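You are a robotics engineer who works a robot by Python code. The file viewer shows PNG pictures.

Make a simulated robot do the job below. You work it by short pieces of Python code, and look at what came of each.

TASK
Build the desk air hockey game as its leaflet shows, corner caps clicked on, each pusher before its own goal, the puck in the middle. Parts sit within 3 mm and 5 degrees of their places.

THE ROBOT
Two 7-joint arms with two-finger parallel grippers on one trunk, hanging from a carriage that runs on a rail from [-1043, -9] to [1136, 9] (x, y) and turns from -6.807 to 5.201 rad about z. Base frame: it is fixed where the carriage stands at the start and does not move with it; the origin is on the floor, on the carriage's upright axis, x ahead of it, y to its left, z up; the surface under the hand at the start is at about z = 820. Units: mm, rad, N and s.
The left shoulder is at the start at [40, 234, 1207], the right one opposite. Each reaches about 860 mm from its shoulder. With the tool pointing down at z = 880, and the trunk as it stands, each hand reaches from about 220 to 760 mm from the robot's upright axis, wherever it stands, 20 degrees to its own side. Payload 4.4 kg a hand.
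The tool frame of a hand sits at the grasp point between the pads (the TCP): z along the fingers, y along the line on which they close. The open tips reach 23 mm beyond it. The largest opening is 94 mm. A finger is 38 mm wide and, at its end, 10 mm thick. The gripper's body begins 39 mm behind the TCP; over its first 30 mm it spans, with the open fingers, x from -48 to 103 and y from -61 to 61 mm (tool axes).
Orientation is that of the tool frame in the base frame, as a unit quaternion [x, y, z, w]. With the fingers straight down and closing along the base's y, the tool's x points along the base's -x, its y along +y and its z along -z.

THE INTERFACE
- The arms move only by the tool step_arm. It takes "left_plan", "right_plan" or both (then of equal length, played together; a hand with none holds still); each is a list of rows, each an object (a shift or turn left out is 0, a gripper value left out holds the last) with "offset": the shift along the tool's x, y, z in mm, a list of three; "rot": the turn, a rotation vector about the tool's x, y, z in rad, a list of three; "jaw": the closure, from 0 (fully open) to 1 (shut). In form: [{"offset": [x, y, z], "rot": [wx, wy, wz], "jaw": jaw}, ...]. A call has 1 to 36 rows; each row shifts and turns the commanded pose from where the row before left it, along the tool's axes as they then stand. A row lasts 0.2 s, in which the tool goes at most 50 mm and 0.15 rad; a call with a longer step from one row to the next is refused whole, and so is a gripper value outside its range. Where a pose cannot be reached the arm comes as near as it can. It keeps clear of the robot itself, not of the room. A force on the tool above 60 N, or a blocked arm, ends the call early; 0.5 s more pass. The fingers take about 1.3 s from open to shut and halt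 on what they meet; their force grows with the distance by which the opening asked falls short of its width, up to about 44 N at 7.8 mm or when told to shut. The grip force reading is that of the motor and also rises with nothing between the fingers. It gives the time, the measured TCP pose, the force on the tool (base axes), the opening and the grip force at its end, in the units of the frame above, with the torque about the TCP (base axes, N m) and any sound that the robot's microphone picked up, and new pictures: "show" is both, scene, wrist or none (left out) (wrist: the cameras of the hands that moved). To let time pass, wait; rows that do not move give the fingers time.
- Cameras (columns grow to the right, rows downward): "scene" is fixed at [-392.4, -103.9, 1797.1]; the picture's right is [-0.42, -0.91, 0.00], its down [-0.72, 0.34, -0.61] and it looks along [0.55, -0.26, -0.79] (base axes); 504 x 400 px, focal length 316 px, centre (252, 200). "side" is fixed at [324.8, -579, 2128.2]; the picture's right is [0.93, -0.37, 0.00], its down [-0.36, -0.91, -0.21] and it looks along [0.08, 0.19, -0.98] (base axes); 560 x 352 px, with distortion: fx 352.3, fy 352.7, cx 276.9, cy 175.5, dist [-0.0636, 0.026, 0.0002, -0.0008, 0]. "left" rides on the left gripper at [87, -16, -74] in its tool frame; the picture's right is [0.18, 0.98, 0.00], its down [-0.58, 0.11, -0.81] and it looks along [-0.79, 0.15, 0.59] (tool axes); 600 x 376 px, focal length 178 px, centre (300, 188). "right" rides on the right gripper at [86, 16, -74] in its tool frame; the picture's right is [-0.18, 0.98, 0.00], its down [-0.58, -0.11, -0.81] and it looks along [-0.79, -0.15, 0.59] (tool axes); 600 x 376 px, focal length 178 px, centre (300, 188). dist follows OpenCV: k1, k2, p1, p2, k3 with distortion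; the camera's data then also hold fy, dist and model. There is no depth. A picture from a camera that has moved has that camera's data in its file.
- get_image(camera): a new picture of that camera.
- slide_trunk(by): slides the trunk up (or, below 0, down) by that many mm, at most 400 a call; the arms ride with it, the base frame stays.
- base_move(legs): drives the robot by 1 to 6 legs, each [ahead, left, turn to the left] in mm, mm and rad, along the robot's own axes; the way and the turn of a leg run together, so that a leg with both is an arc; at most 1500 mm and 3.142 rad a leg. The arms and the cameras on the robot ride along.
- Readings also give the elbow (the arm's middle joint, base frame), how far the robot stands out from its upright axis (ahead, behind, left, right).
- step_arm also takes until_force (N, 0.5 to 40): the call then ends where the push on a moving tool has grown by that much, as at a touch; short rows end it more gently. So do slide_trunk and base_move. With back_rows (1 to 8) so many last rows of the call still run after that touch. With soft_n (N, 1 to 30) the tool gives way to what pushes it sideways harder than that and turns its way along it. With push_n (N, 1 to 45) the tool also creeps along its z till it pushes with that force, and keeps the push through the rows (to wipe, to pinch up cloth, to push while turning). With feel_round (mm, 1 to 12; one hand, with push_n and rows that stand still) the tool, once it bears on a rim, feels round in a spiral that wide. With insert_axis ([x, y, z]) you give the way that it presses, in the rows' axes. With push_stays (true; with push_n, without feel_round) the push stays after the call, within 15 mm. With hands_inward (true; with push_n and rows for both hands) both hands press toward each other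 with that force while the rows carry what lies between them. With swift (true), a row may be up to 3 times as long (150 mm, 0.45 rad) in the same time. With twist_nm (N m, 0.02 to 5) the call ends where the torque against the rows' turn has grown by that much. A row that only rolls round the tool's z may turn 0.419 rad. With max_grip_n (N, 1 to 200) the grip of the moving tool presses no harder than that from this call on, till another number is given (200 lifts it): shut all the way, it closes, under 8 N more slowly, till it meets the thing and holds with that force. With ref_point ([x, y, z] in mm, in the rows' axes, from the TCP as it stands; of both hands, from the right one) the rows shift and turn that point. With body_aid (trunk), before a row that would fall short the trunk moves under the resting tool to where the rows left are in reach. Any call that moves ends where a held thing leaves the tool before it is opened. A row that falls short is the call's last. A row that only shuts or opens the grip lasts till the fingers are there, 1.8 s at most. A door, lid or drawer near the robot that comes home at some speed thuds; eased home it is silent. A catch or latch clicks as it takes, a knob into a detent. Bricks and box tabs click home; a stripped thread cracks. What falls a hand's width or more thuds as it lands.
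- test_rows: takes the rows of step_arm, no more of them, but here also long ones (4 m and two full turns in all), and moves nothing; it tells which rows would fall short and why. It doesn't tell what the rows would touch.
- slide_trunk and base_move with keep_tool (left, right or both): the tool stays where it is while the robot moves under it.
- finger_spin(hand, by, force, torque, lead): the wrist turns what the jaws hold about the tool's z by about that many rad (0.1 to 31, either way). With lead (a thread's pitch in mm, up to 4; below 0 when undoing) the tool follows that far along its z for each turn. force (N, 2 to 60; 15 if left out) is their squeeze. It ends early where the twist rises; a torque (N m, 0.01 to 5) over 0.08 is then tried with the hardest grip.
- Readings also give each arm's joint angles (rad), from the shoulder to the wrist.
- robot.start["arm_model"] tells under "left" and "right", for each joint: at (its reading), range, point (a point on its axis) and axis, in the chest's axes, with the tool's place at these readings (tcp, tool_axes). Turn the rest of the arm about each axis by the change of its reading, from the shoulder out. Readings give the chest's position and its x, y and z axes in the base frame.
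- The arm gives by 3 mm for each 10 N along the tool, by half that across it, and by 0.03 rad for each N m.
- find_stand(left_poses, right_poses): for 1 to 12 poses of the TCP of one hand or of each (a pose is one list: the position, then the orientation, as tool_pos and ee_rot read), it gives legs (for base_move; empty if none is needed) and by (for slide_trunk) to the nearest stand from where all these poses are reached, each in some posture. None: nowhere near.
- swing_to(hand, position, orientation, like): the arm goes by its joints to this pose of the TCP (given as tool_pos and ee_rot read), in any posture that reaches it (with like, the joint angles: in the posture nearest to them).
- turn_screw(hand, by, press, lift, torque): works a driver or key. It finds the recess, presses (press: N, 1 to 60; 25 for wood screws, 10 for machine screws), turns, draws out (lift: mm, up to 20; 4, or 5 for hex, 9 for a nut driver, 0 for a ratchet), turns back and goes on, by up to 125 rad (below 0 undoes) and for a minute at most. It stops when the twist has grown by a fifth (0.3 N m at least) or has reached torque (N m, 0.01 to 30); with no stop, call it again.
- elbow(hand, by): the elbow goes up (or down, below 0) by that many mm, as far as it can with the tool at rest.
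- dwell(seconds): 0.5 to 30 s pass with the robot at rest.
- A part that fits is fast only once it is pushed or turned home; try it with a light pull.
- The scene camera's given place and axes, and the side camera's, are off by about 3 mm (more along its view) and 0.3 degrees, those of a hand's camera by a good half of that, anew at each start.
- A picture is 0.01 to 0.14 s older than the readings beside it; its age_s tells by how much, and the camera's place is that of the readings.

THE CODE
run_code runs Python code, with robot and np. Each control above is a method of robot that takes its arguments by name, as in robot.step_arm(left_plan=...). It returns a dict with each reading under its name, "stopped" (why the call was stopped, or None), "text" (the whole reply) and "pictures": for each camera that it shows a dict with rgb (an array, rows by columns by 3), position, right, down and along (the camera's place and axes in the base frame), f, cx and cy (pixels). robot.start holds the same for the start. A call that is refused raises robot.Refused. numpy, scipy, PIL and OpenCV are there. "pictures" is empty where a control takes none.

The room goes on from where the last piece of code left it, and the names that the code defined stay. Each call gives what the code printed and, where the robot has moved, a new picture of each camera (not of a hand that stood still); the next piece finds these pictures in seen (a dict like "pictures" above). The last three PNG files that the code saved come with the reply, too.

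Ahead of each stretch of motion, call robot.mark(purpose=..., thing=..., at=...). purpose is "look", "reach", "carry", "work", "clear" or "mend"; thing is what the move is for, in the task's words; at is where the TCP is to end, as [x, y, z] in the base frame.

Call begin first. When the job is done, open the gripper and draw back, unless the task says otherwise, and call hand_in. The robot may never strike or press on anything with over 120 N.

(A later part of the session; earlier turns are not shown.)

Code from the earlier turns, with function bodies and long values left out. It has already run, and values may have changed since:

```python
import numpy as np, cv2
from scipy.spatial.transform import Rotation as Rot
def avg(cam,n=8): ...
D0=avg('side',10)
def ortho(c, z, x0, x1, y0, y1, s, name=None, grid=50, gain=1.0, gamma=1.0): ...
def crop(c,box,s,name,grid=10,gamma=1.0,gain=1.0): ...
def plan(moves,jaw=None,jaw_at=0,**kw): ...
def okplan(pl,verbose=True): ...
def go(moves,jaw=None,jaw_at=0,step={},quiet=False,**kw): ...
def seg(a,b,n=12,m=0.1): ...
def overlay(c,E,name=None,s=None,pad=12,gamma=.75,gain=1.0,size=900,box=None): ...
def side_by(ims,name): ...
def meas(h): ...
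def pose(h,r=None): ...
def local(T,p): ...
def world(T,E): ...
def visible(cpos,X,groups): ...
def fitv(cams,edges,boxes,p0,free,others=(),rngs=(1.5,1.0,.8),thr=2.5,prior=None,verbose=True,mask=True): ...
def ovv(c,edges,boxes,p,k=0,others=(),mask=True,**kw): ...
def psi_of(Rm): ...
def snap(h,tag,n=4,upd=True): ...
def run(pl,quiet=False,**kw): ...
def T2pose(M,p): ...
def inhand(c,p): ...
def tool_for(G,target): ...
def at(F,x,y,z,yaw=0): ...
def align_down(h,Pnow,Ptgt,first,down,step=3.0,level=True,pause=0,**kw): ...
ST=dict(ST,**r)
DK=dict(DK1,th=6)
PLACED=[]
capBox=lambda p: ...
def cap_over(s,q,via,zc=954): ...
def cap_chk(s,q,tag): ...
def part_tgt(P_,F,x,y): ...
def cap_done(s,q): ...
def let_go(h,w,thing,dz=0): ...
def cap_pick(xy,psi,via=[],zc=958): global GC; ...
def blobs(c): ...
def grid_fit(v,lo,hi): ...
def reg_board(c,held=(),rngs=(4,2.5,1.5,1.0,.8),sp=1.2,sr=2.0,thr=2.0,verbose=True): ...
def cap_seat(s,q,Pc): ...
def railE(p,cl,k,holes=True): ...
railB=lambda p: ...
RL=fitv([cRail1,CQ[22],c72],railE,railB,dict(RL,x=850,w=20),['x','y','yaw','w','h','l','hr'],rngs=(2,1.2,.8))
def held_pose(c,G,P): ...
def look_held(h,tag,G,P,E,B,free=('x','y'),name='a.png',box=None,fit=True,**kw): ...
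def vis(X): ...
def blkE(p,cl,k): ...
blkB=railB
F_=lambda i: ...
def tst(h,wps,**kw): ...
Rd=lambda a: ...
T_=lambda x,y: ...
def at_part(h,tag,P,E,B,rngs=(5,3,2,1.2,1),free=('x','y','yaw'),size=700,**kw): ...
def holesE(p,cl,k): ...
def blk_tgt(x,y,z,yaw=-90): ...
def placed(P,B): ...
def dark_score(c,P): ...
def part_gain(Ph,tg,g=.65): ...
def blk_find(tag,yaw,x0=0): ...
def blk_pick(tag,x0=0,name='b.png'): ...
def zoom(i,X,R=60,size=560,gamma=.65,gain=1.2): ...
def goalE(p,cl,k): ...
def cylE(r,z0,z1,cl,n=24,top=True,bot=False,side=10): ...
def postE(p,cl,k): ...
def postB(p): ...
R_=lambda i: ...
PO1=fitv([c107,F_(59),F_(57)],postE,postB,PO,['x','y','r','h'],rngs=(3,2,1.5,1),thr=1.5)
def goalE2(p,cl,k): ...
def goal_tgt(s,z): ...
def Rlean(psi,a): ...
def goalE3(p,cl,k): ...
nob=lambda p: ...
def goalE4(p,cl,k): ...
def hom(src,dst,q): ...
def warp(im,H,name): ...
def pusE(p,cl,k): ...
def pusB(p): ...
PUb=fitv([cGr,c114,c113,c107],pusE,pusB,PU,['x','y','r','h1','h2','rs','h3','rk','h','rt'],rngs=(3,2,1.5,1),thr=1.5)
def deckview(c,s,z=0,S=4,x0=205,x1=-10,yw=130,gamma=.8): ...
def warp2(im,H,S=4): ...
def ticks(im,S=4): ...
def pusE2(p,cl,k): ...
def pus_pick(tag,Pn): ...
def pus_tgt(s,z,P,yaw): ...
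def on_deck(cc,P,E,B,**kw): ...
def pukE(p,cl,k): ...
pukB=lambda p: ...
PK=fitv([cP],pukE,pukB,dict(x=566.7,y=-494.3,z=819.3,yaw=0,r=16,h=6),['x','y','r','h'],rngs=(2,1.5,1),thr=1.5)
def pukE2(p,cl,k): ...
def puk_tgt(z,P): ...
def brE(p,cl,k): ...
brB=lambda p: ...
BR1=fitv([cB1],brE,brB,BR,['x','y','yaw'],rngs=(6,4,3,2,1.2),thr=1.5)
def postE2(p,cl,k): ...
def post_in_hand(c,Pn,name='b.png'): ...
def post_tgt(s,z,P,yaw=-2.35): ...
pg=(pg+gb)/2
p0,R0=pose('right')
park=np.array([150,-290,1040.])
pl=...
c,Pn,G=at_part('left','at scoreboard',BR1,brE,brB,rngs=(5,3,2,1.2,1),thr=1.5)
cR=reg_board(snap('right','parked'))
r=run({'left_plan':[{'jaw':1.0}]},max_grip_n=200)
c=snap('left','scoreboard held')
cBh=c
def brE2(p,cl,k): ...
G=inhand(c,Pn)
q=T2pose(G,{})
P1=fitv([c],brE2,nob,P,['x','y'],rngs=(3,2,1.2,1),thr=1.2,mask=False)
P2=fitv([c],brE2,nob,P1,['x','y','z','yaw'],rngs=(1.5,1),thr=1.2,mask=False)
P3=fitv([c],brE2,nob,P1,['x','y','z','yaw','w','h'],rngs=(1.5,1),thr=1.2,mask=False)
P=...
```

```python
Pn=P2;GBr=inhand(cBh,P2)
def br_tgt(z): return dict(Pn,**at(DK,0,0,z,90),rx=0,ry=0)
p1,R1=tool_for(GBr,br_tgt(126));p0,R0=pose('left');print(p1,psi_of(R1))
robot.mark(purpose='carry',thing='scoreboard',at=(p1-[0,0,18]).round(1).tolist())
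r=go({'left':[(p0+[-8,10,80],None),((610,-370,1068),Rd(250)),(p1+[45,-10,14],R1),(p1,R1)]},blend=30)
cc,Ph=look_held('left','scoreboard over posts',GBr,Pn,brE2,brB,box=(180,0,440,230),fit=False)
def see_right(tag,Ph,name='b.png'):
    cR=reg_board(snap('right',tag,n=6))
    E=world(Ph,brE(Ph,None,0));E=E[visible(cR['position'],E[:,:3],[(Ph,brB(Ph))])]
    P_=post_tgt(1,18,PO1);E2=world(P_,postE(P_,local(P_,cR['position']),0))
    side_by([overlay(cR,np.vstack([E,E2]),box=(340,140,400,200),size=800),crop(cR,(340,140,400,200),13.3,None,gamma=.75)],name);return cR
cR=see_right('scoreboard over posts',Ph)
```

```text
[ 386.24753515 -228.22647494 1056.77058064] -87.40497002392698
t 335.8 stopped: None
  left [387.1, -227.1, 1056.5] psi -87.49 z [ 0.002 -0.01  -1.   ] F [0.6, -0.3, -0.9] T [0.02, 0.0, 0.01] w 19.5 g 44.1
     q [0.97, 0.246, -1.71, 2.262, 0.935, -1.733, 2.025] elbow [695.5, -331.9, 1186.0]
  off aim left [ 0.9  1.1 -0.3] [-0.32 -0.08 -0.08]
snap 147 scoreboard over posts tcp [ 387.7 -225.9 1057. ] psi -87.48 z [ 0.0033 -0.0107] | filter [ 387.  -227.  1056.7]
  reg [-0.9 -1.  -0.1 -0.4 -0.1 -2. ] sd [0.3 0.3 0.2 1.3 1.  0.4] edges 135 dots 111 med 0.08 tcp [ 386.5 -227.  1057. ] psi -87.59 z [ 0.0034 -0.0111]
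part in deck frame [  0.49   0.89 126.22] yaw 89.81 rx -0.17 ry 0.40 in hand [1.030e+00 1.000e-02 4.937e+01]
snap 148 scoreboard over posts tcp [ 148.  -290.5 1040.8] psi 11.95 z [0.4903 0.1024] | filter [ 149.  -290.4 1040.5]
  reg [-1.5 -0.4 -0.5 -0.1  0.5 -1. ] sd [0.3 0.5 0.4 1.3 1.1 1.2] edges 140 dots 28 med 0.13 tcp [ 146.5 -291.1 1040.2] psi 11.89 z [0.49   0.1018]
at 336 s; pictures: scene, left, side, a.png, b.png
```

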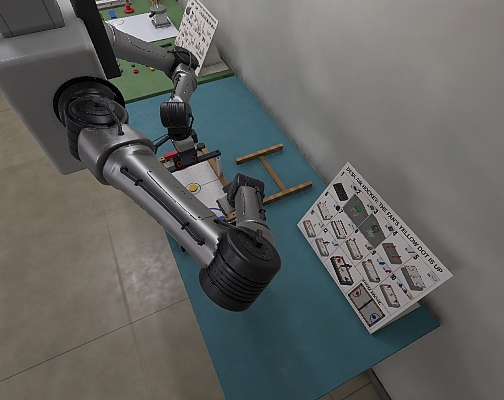

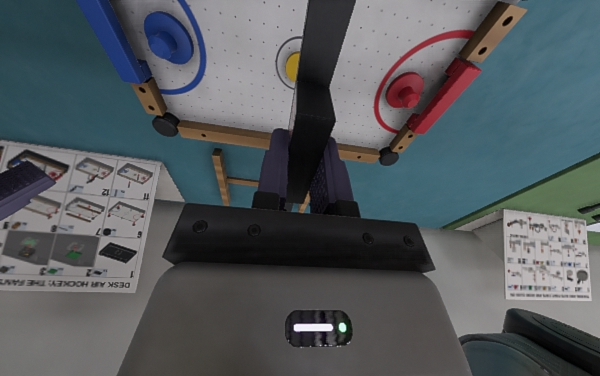

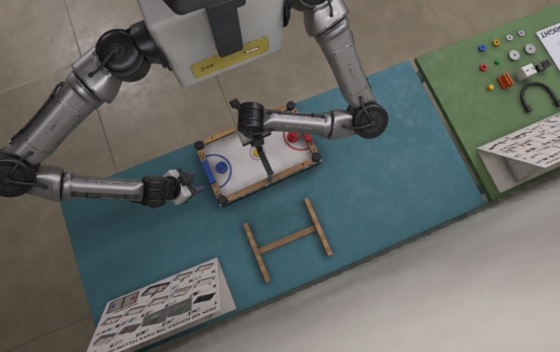

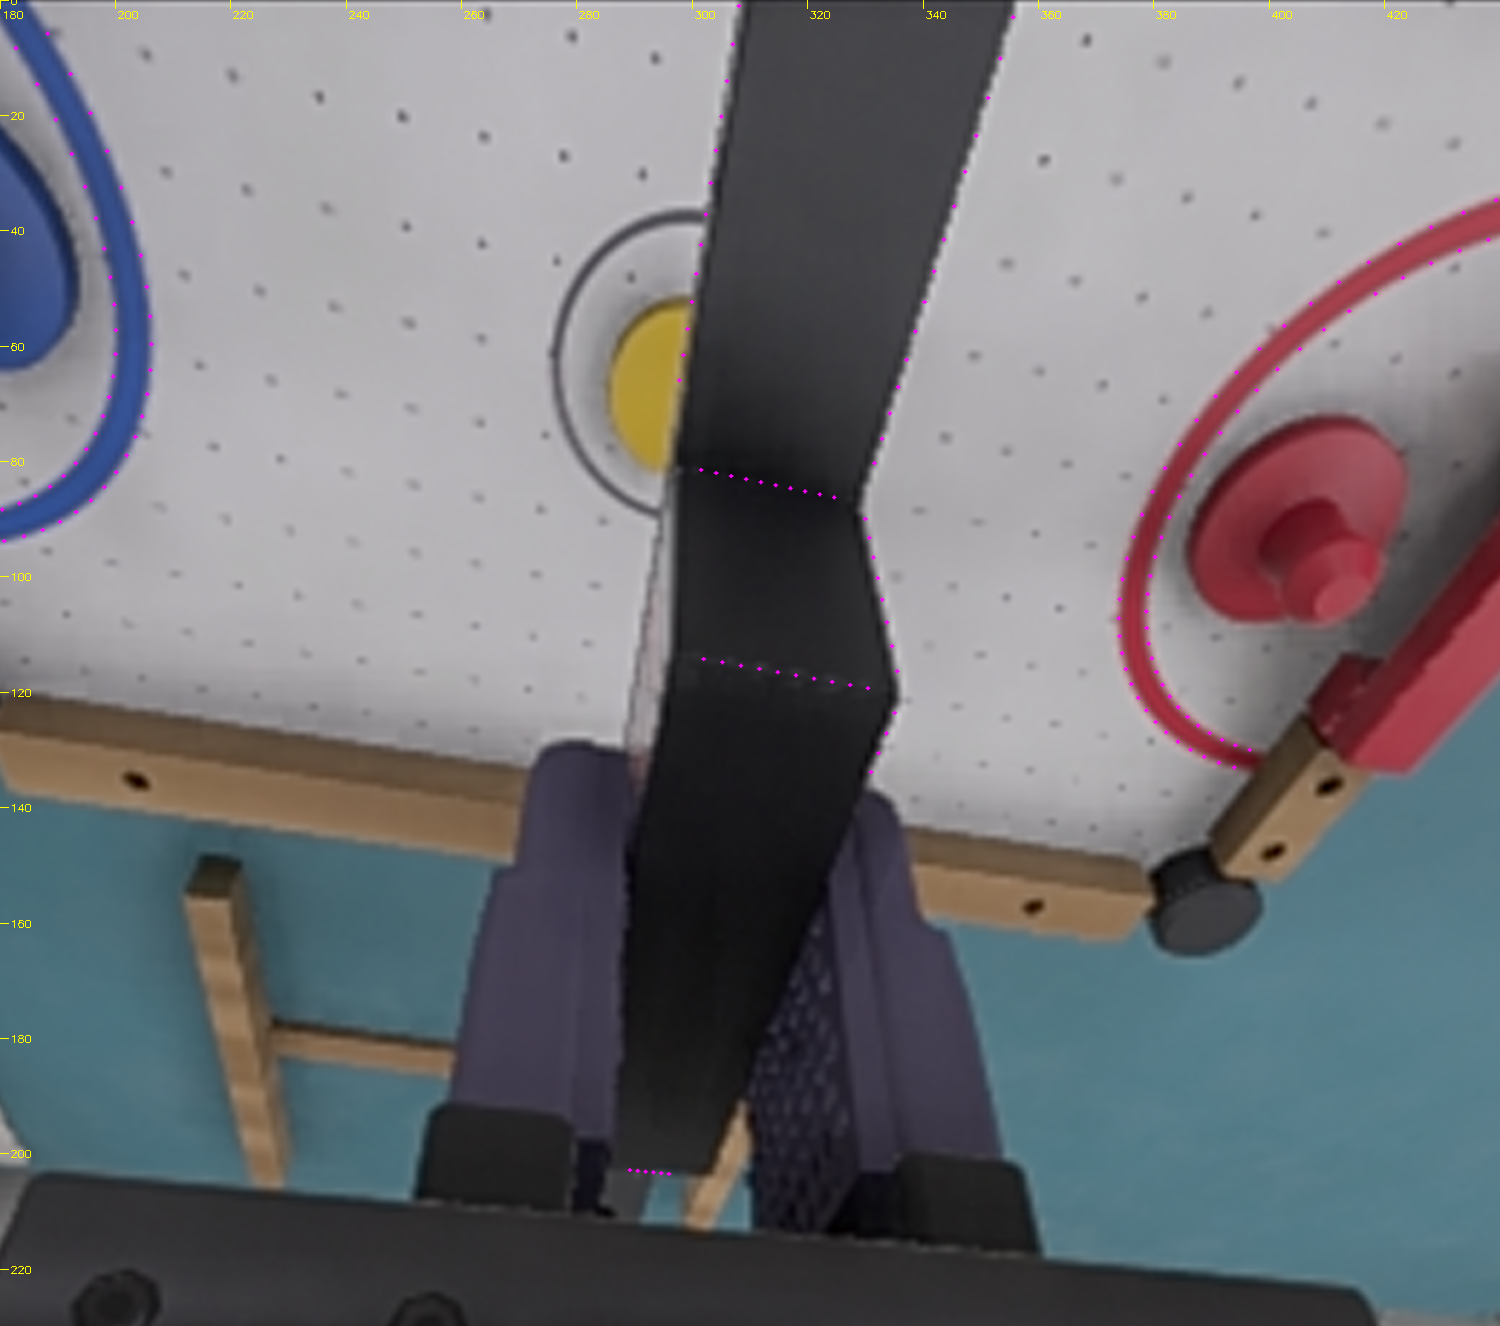

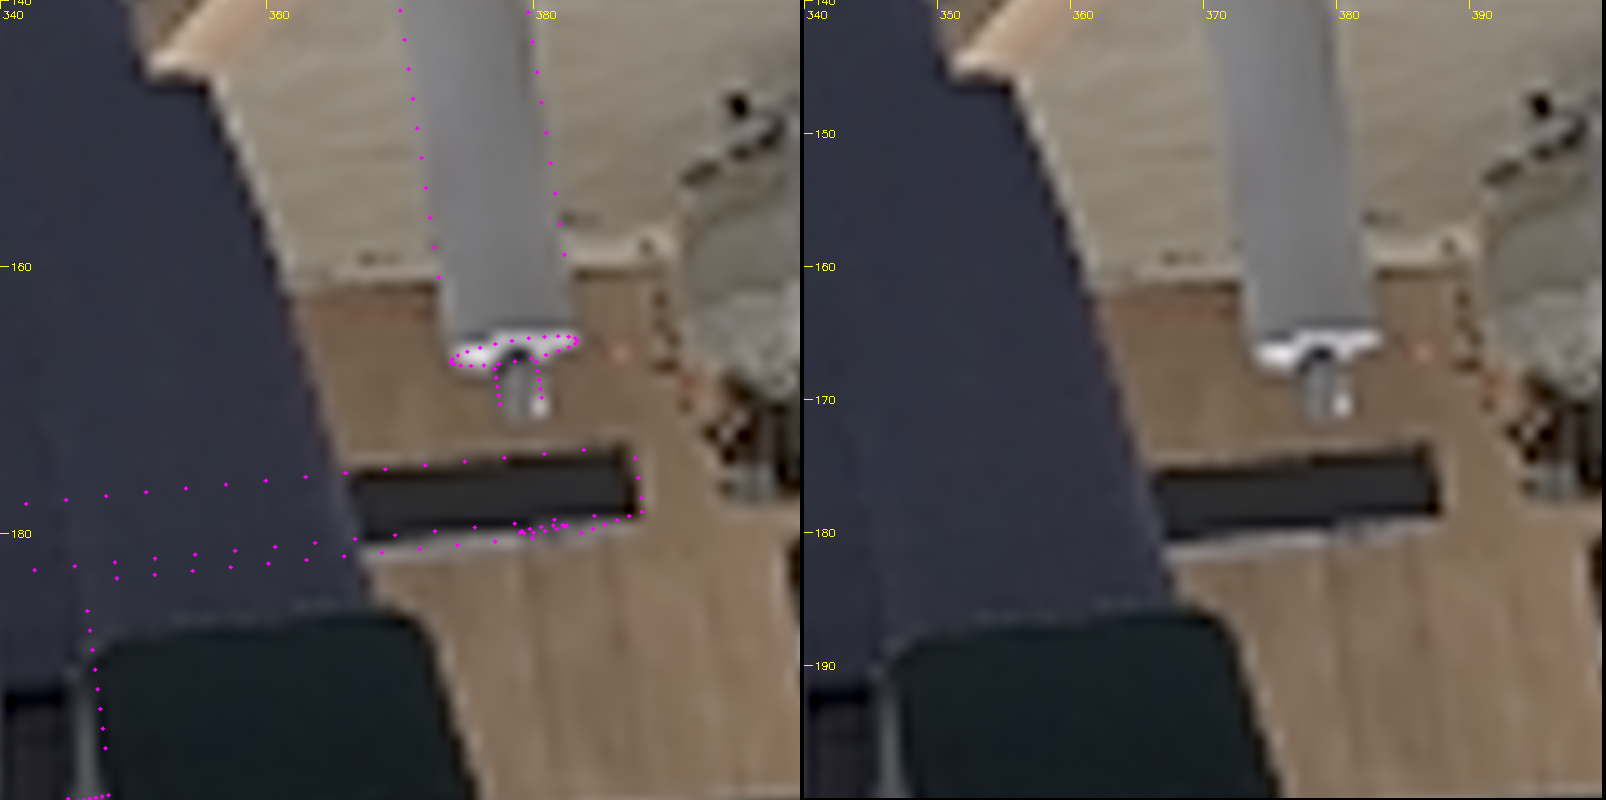

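```python
r=align_down('left',Ph,part_gain(Ph,br_tgt(0),.7),2,21,step=3,level=False,until_force=3.5)
cc,Ph=look_held('left','scoreboard down',GBr,Pn,brE2,brB,box=(180,0,440,230),fit=False)
cR=see_right('scoreboard down',Ph)
```

```text
shift [-0.32 -0.63 -2.  ] turn [-0. -0. -0.]
t 337.9 stopped: stopped in row 8 (left hand): the force on the tool changed by as much as was asked; the commanded pose now lies on the row's line, as far along as the tool got
  left [385.7, -228.4, 1038.9] psi -87.65 z [ 0.002 -0.004 -1.   ] F [-1.1, 0.6, 0.2] T [0.01, 0.02, -0.02] w 19.5 g 44.3
     q [0.948, 0.251, -1.731, 2.225, 0.901, -1.702, 1.997] elbow [696.6, -325.2, 1176.2]
snap 149 scoreboard down tcp [ 385.1 -228.9 1038.8] psi -87.53 z [ 0.0022 -0.0037] | filter [ 385.3 -228.7 1038.8]
  reg [ 0.   0.3  0.5 -1.2  0.3 -2.3] sd [0.3 0.3 0.1 1.2 0.9 0.4] edges 136 dots 121 med 0.07 tcp [ 384.9 -228.7 1039.4] psi -87.66 z [ 0.002  -0.0049]
part in deck frame [ -1.28  -0.42 108.59] yaw 89.74 rx -0.10 ry 0.04 in hand [1.030e+00 1.000e-02 4.937e+01]
snap 150 scoreboard down tcp [ 148.3 -290.5 1040.6] psi 11.95 z [0.4906 0.1025] | filter [ 148.9 -290.4 1040.5]
  reg [-1.5 -0.5 -0.5 -0.4  0.5 -0.8] sd [0.3 0.5 0.4 1.3 1.1 1.2] edges 138 dots 26 med 0.14 tcp [ 146.8 -291.1 1040.1] psi 11.92 z [0.4902 0.1018]
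at 338 s; pictures: scene, left, side, a.png, b.png
```

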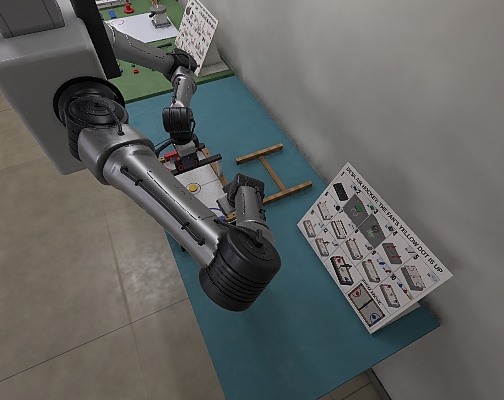

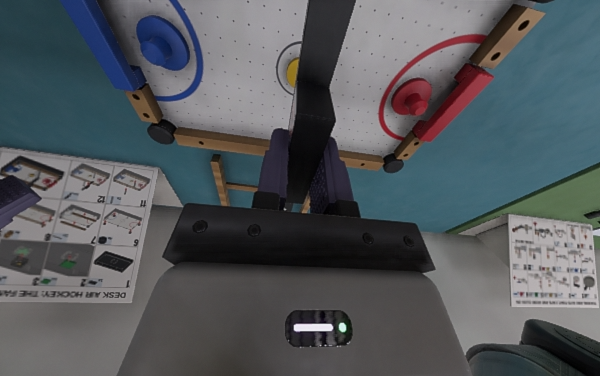

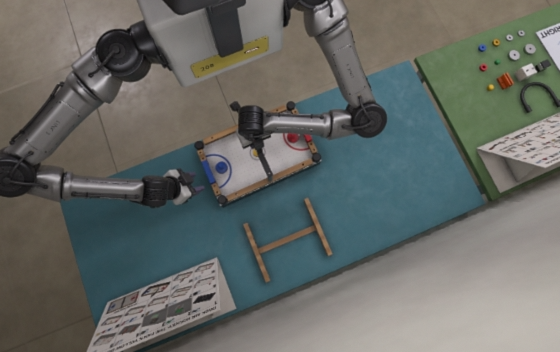

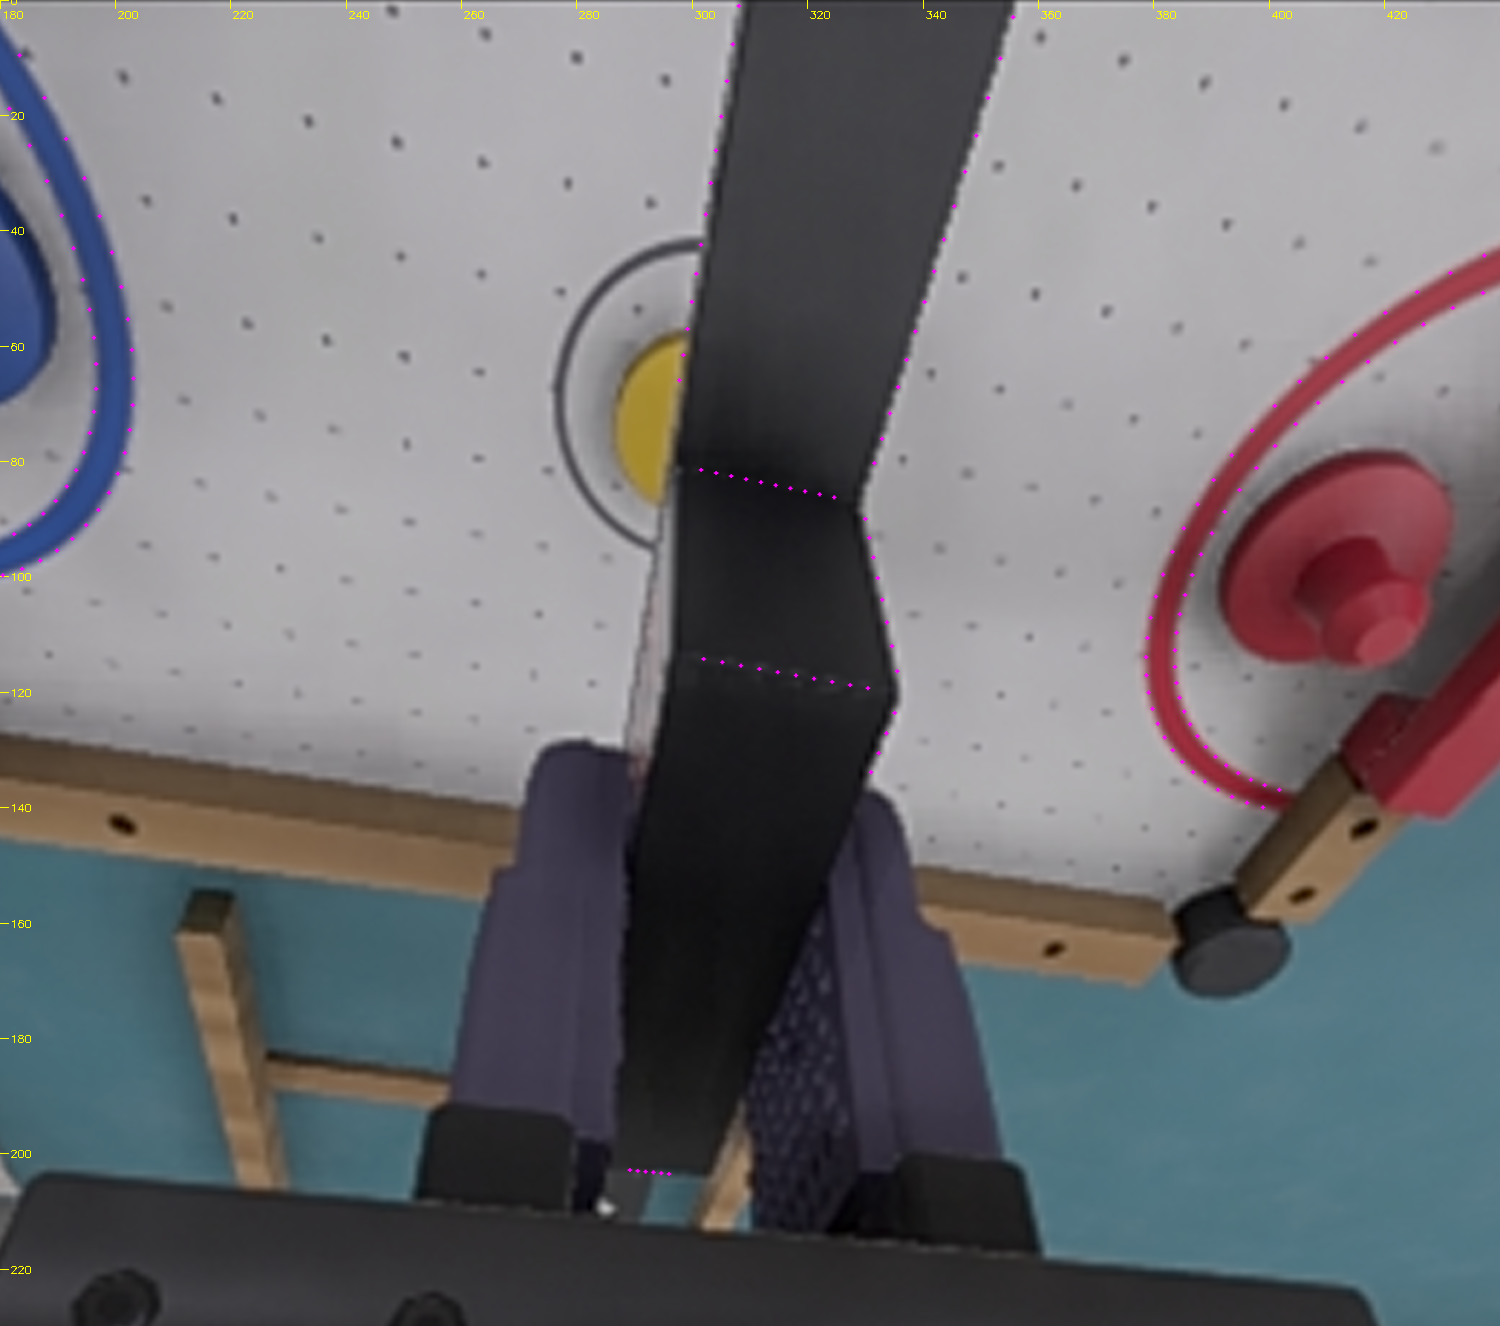

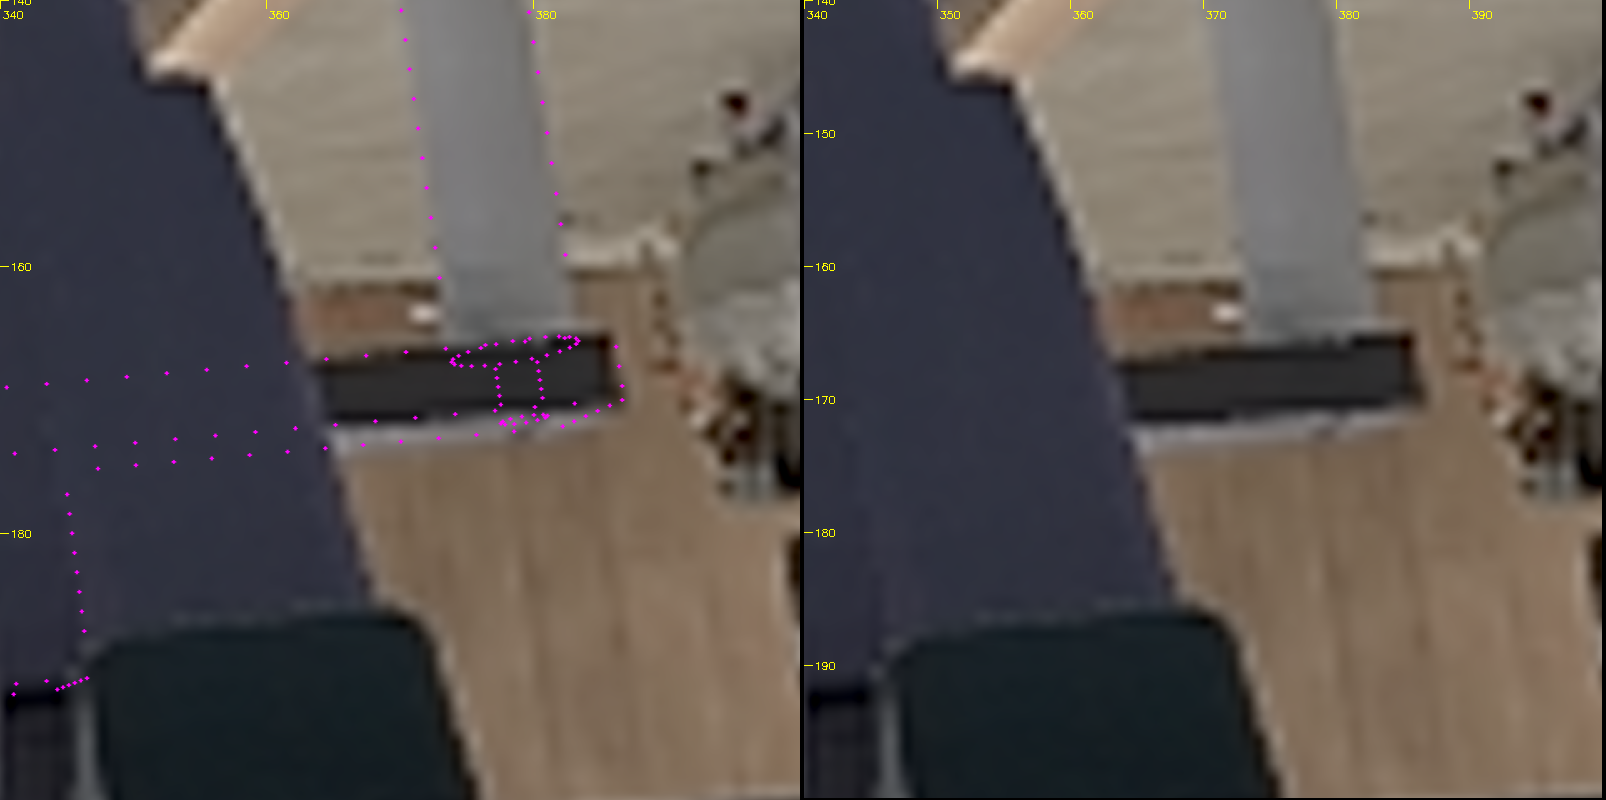

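```python
let_go('left',46,'scoreboard')
c=snap('left','scoreboard let go');cc=reg_board(c,held=[(Ph,brB(Ph))])
BF=fitv([cc],brE,brB,Ph,['x','y','z','yaw'],rngs=(2,1.2,1),thr=1.2);print('scoreboard',local(DK,[BF['x'],BF['y'],BF['z']]).round(2),BF['yaw']-DK['yaw'])
placed(BF,brB)
p0,R0=pose('left');end=np.array([660,-330,1070.])
robot.mark(purpose='clear',thing='scoreboard',at=end.tolist())
r=go({'left':[(p0+[0,0,48],None),(p0+[80,-25,50],Rd(-105)),(end,Rd(-180))]},blend=18)
cL=reg_board(snap('left','drawn back',n=8));cR=reg_board(snap('right','drawn back',n=8))
crop(cL,(130,0,470,220),4.5,'a.png',gamma=.75,grid=0);crop(cR,(190,0,480,215),5,'b.png',gamma=.75,grid=0)
```

```text
snap 151 scoreboard let go tcp [ 385.1 -228.8 1038.8] psi -87.53 z [ 0.0024 -0.0036] | filter [ 385.3 -228.7 1038.8]
  reg [ 0.   0.2  0.4 -1.1  0.3 -2.2] sd [0.3 0.3 0.1 1.2 0.9 0.4] edges 136 dots 119 med 0.06 tcp [ 384.9 -228.7 1039.3] psi -87.66 z [ 0.002  -0.0047]
{'x': 385.54, 'y': -228.61, 'z': 989.24, 'yaw': 92.37, 'l': 249.0, 'w': 20.0, 'h': 10.0, 'd': 80.0, 'H': 44.0, 's': 114.0, 'hr': 3.3, 'rx': -0.1, 'ry': 0.04} n [138] med 0.20
scoreboard [ -0.73  -1.17 107.85] 90.0210601741783
t 342.4 stopped: None
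  left [661.4, -330.3, 1071.0] psi -180.00 z [ 0.002 -0.004 -1.   ] F [1.3, 0.6, -0.6] T [-0.01, 0.04, 0.01] w 46.5 g 0.0
     q [1.419, 1.07, -1.977, 2.313, 1.129, -1.237, -0.26] elbow [943.6, -225.3, 1353.9]
  off aim left [ 1.4 -0.3  1. ] [-0.23 -0.12  0.  ]
snap 152 drawn back tcp [ 659.7 -330.9 1070.6] psi -179.90 z [ 0.0008 -0.0031] | filter [ 660.2 -330.3 1070.4]
  reg [-2.2 -1.3  0.4 -1.2  1.4  0.9] sd [0.7 0.8 0.9 1.7 1.8 1.7] edges 58 dots 0 med 0.19 tcp [ 657.4 -332.4 1071.2] psi -179.85 z [-0.0006 -0.0043]
snap 153 drawn back tcp [ 148.1 -290.6 1040.7] psi 11.95 z [0.4906 0.1022] | filter [ 148.7 -290.4 1040.5]
  reg [-1.4 -0.5 -0.5 -0.4  0.6 -0.8] sd [0.3 0.5 0.4 1.3 1.1 1.2] edges 139 dots 26 med 0.13 tcp [ 146.7 -291.2 1040.2] psi 11.91 z [0.4902 0.1014]
at 342 s; pictures: scene, left, side, a.png, b.png
```

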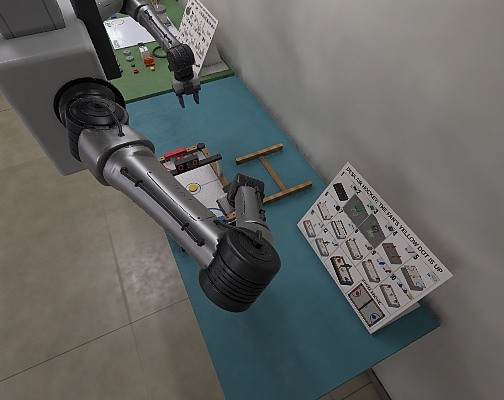

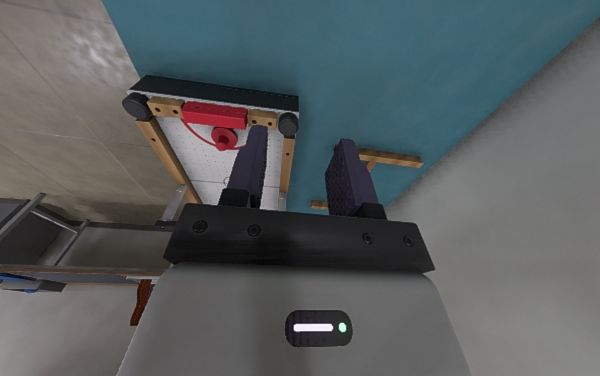

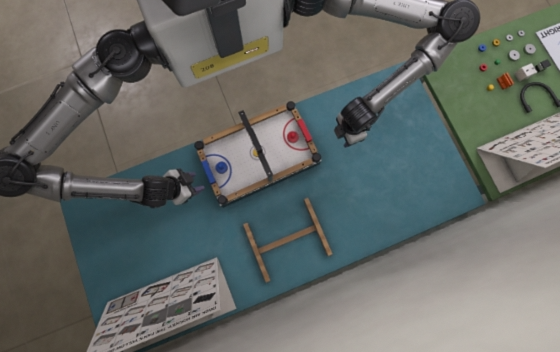

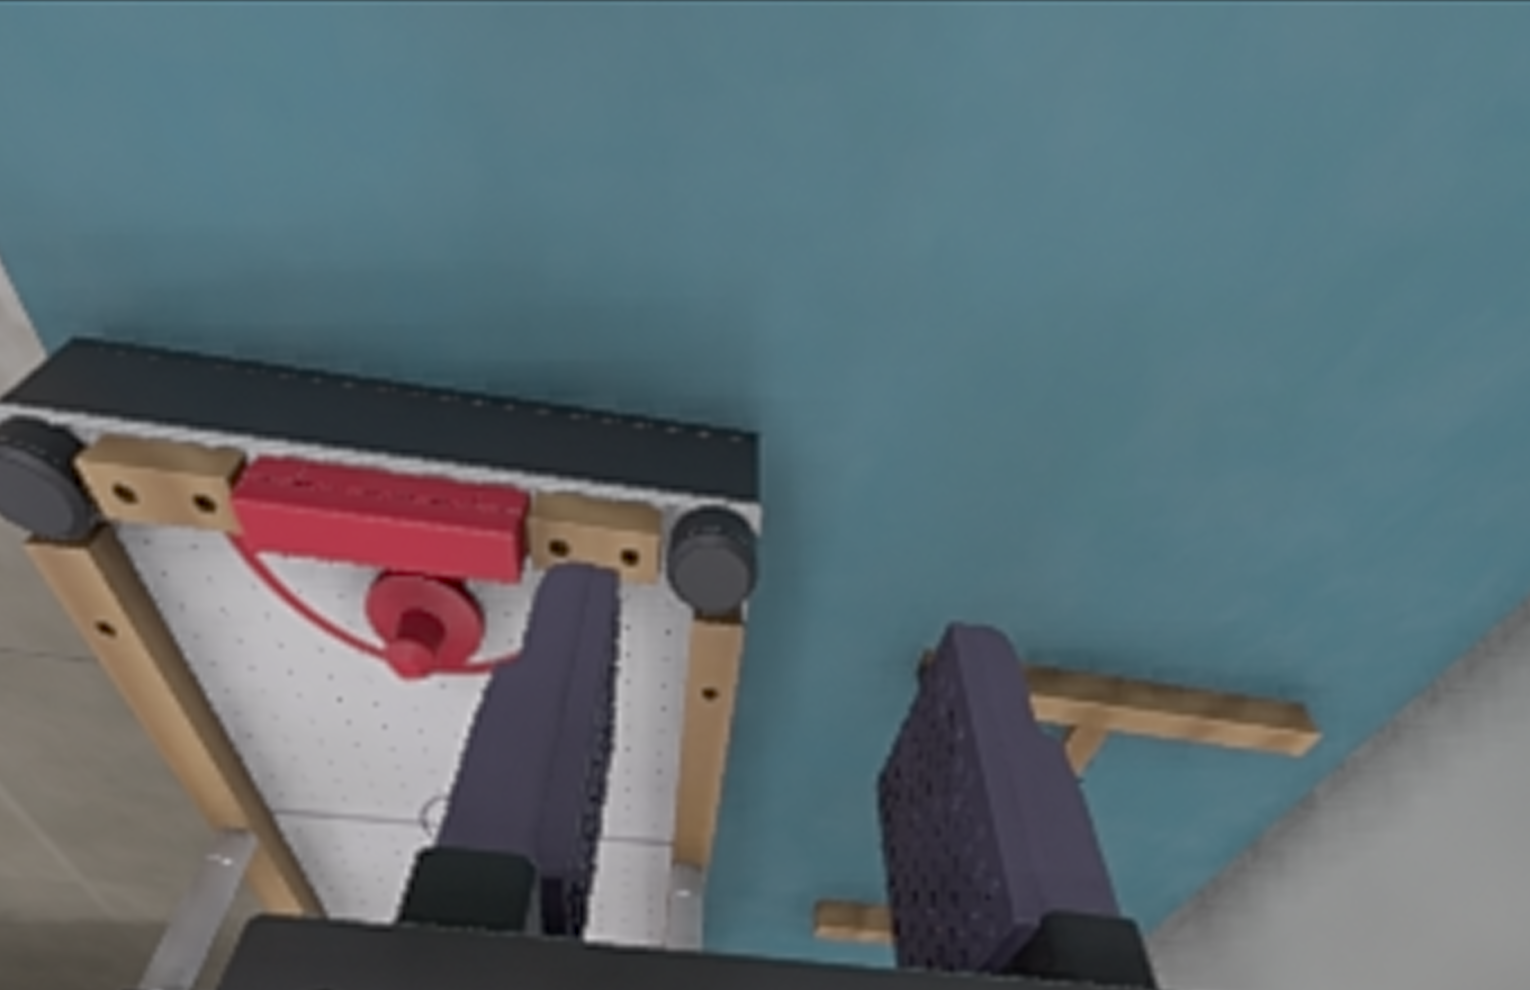

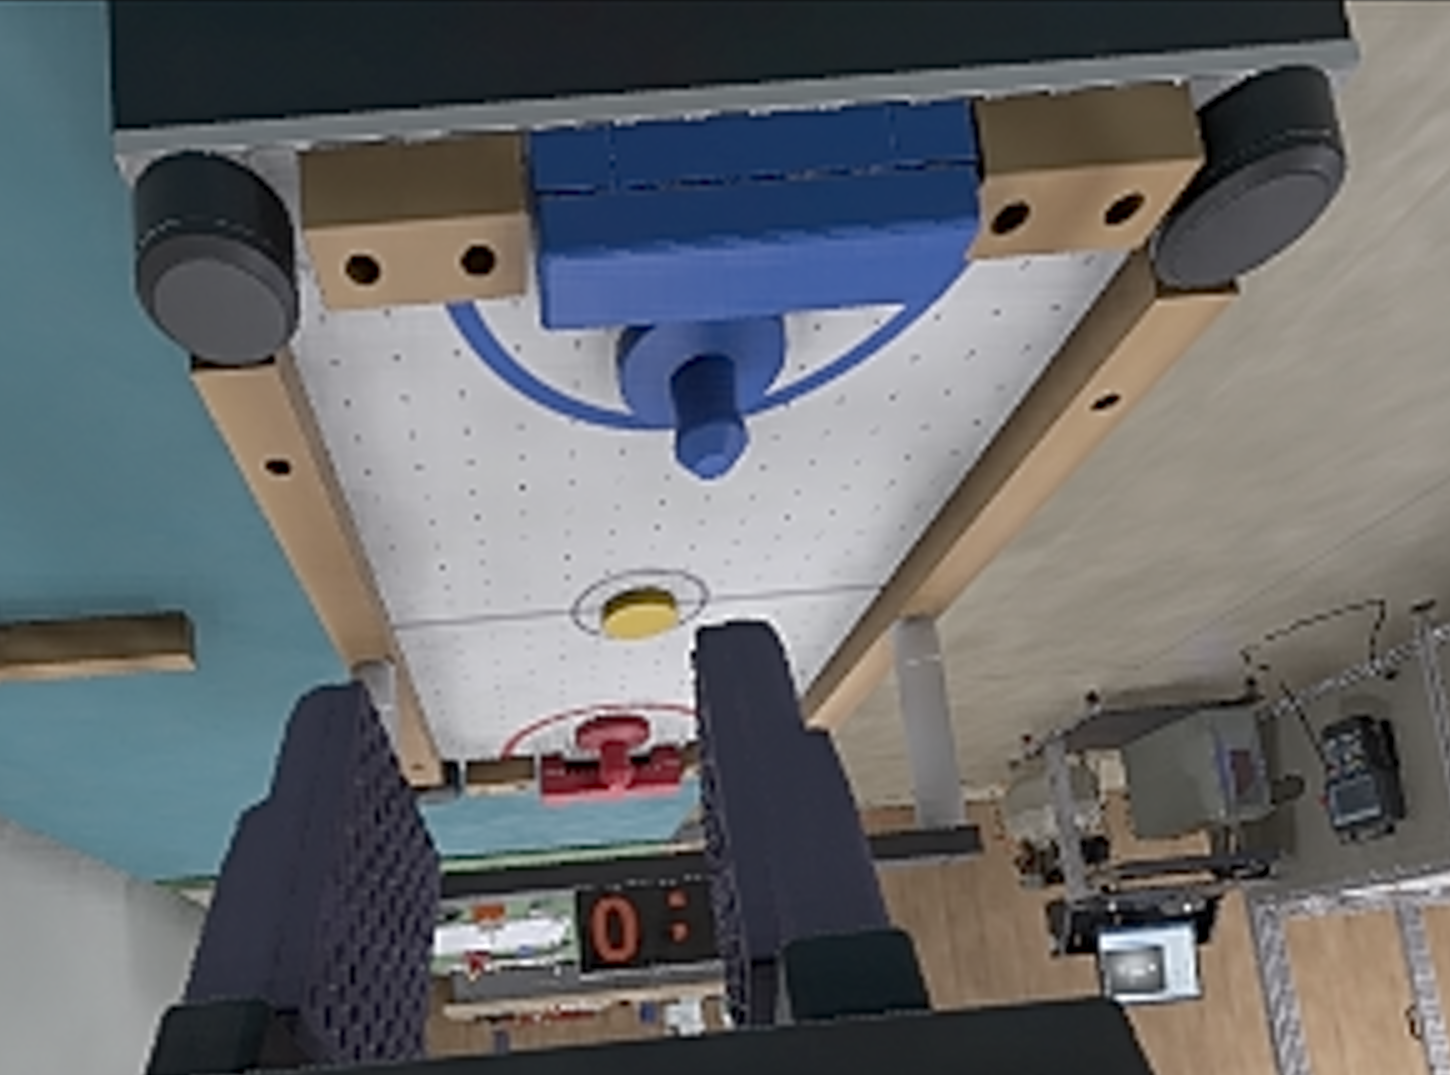

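```python
c151=cc;c134=R_(134);c142=R_(142);c137=R_(137)
def chk(name,cams,E,B,P,free,tgt,**kw):
    oth=[(q,b) for q,b in PLACED if np.hypot(q['x']-P['x'],q['y']-P['y'])>6 or abs(q['z']-P['z'])>20]
    Q=fitv(cams,E,B,P,free,others=oth,verbose=False,rngs=(2.5,1.5,1),thr=1.5,**kw);d=local(DK,[Q['x'],Q['y'],Q['z']])-tgt
    print('%-14s off'%name,d.round(1),'yaw off %.1f'%(Q['yaw']-P['yaw']));return Q
for s,n in((-1,'blue'),(1,'red')):
    chk(n+' pusher',[c151,c134]+([cR] if s<0 else []),pusE,pusB,pus_tgt(s,0,PUb,0),['x','y'],[142*s,0,0])
    chk(n+' goal',[c151,cR if s<0 else cL],goalE3,nob,goal_tgt(s,0),['x','y','z','yaw'],[189*s,0,0])
    for y in(68,-68):chk('block',[c151,cR if s<0 else cL],blkE,blkB,blk_tgt(189*s,y,0),['x','y','z','yaw'],[189*s,y,0])
    chk('rail',[c151,cR,cL],railE,railB,dict(RL,**at(DK,0,114*s,0,0)),['x','y','z','yaw'],[0,114*s,0])
chk('puck',[cR,c142,c137],pukE,pukB,dict(PK,r=16,h=6.2,**at(DK,0,0,0)),['x','y'],[0,0,0])
chk('scoreboard',[cR,c151],brE,brB,br_tgt(108),['x','y','z','yaw'],[0,0,108])
cd=avg('side',8);cs=avg('scene',8)
side_by([ortho(D0,845,-330,1130,-800,-60,.6,grid=100),ortho(cd,845,-330,1130,-800,-60,.6,grid=100)],'a.png')
side_by([ortho(cd,890,160,620,-390,-60,2.2,grid=0),crop(cs,(130,120,270,260),5,None,grid=0)],'b.png')
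```

```text
blue pusher    off [0.1 0.4 0. ] yaw off 0.0
blue goal      off [-0.4  0.6 -0.5] yaw off -0.1
block          off [-0.6 -0.3 -0.4] yaw off 0.3
block          off [-0.   0.4 -0.4] yaw off 0.2
rail           off [-0.4 -0.8 -0.6] yaw off -0.1
red pusher     off [-0.4 -1.1  0. ] yaw off 0.0
red goal       off [ 0.9 -1.1 -1.5] yaw off -0.5
block          off [-2.2  0.7  1.6] yaw off 0.1
block          off [-2.2  0.4  1.4] yaw off -0.5
rail           off [-1.8 -2.8  1.4] yaw off -0.5
puck           off [ 0.  -0.3  0. ] yaw off 0.0
scoreboard     off [-0.9 -0.9  0.2] yaw off 0.0
at 342 s; pictures: a.png, b.png
```

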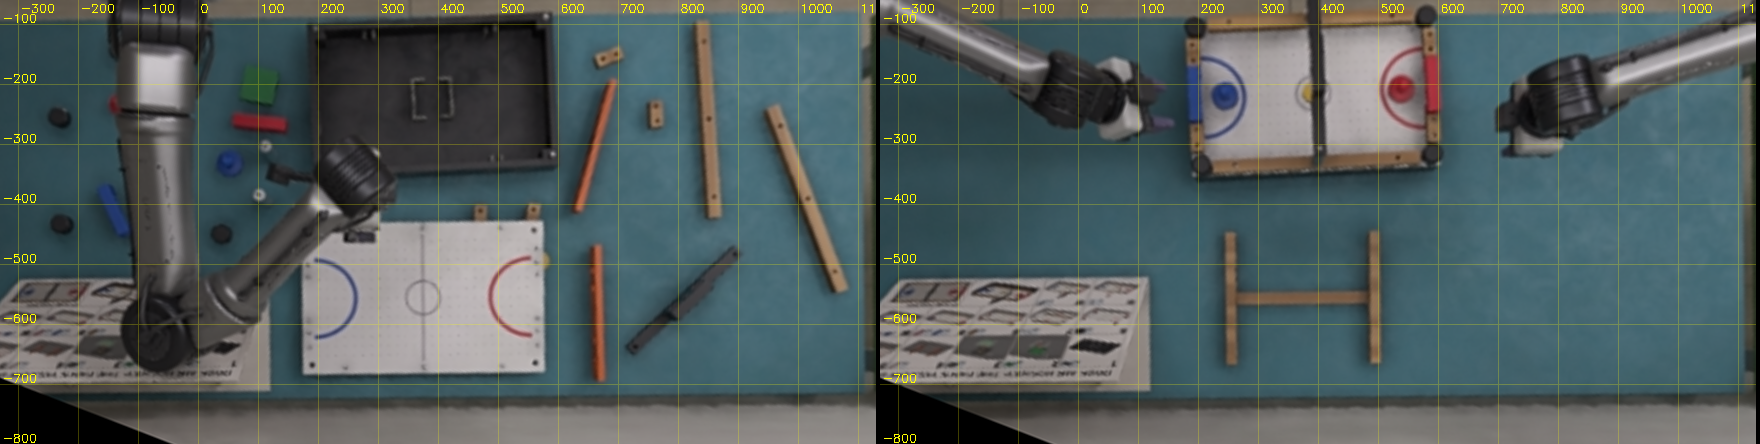

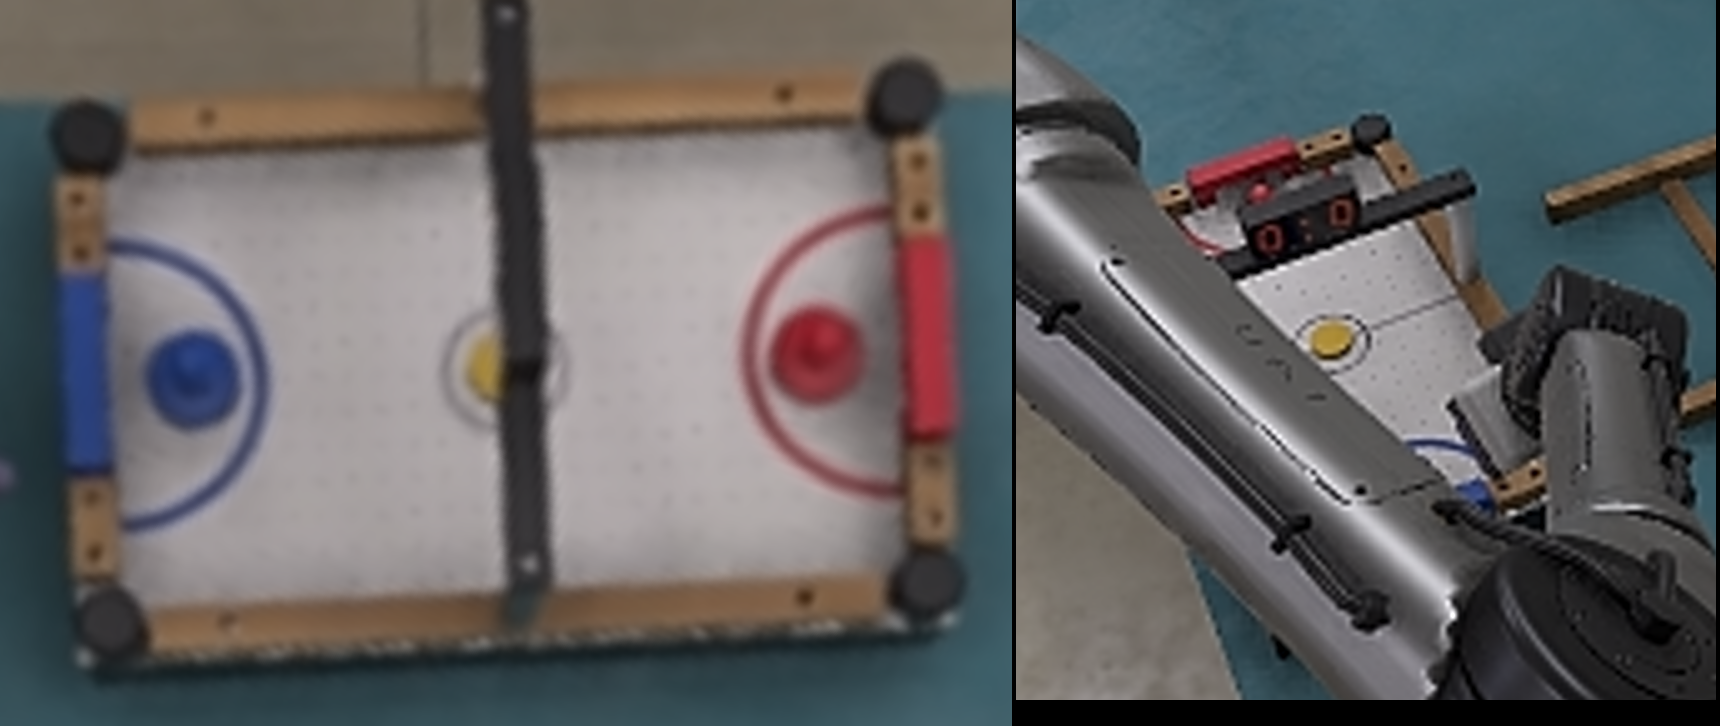

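```python
c127=R_(127);c147=R_(147)
chk('block +',[c127,c137],blkE,blkB,blk_tgt(189,68,0),['x','y','z','yaw'],[189,68,0])
chk('block -',[c151,c147,c127,c137],blkE,blkB,blk_tgt(189,-68,0),['x','y','z','yaw'],[189,-68,0])
chk('red goal',[c151,c147,c137],goalE3,nob,goal_tgt(1,0),['x','y','z','yaw'],[189,0,0])
chk('near rail',[cR,c127,c137,R_(121)],railE,railB,dict(RL,**at(DK,0,114,0,0)),['x','y','z','yaw'],[0,114,0])
chk('near post',[cR,R_(145)],postE,postB,post_tgt(1,18,PO1),['y','z'],[0,114,18])
chk('far post',[c142,R_(143)],postE,postB,post_tgt(-1,18,PO1),['x','y'],[0,-114,18])
print(ST['left_grip_width'],ST['right_grip_width'],meas('left')[0],meas('right')[0])
```

```text
block +        off [-0.1  0.7 -0.6] yaw off 0.2
block -        off [-0.6 -0.5 -0.3] yaw off -0.4
red goal       off [-0.1 -0.8 -0.7] yaw off -0.7
near rail      off [ 0.6  0.5 -0.7] yaw off -0.1
near post      off [ 0.   0.1 -0.4] yaw off 0.0
far post       off [-0.1  0.5  0. ] yaw off 0.0
46.5 42.1 [ 661.4 -330.3 1071. ] [ 148.6 -290.6 1040.4]
at 342 s; pictures: none, as the robot has not moved
```

Request:
hand_in()

```text
Handed in.
```

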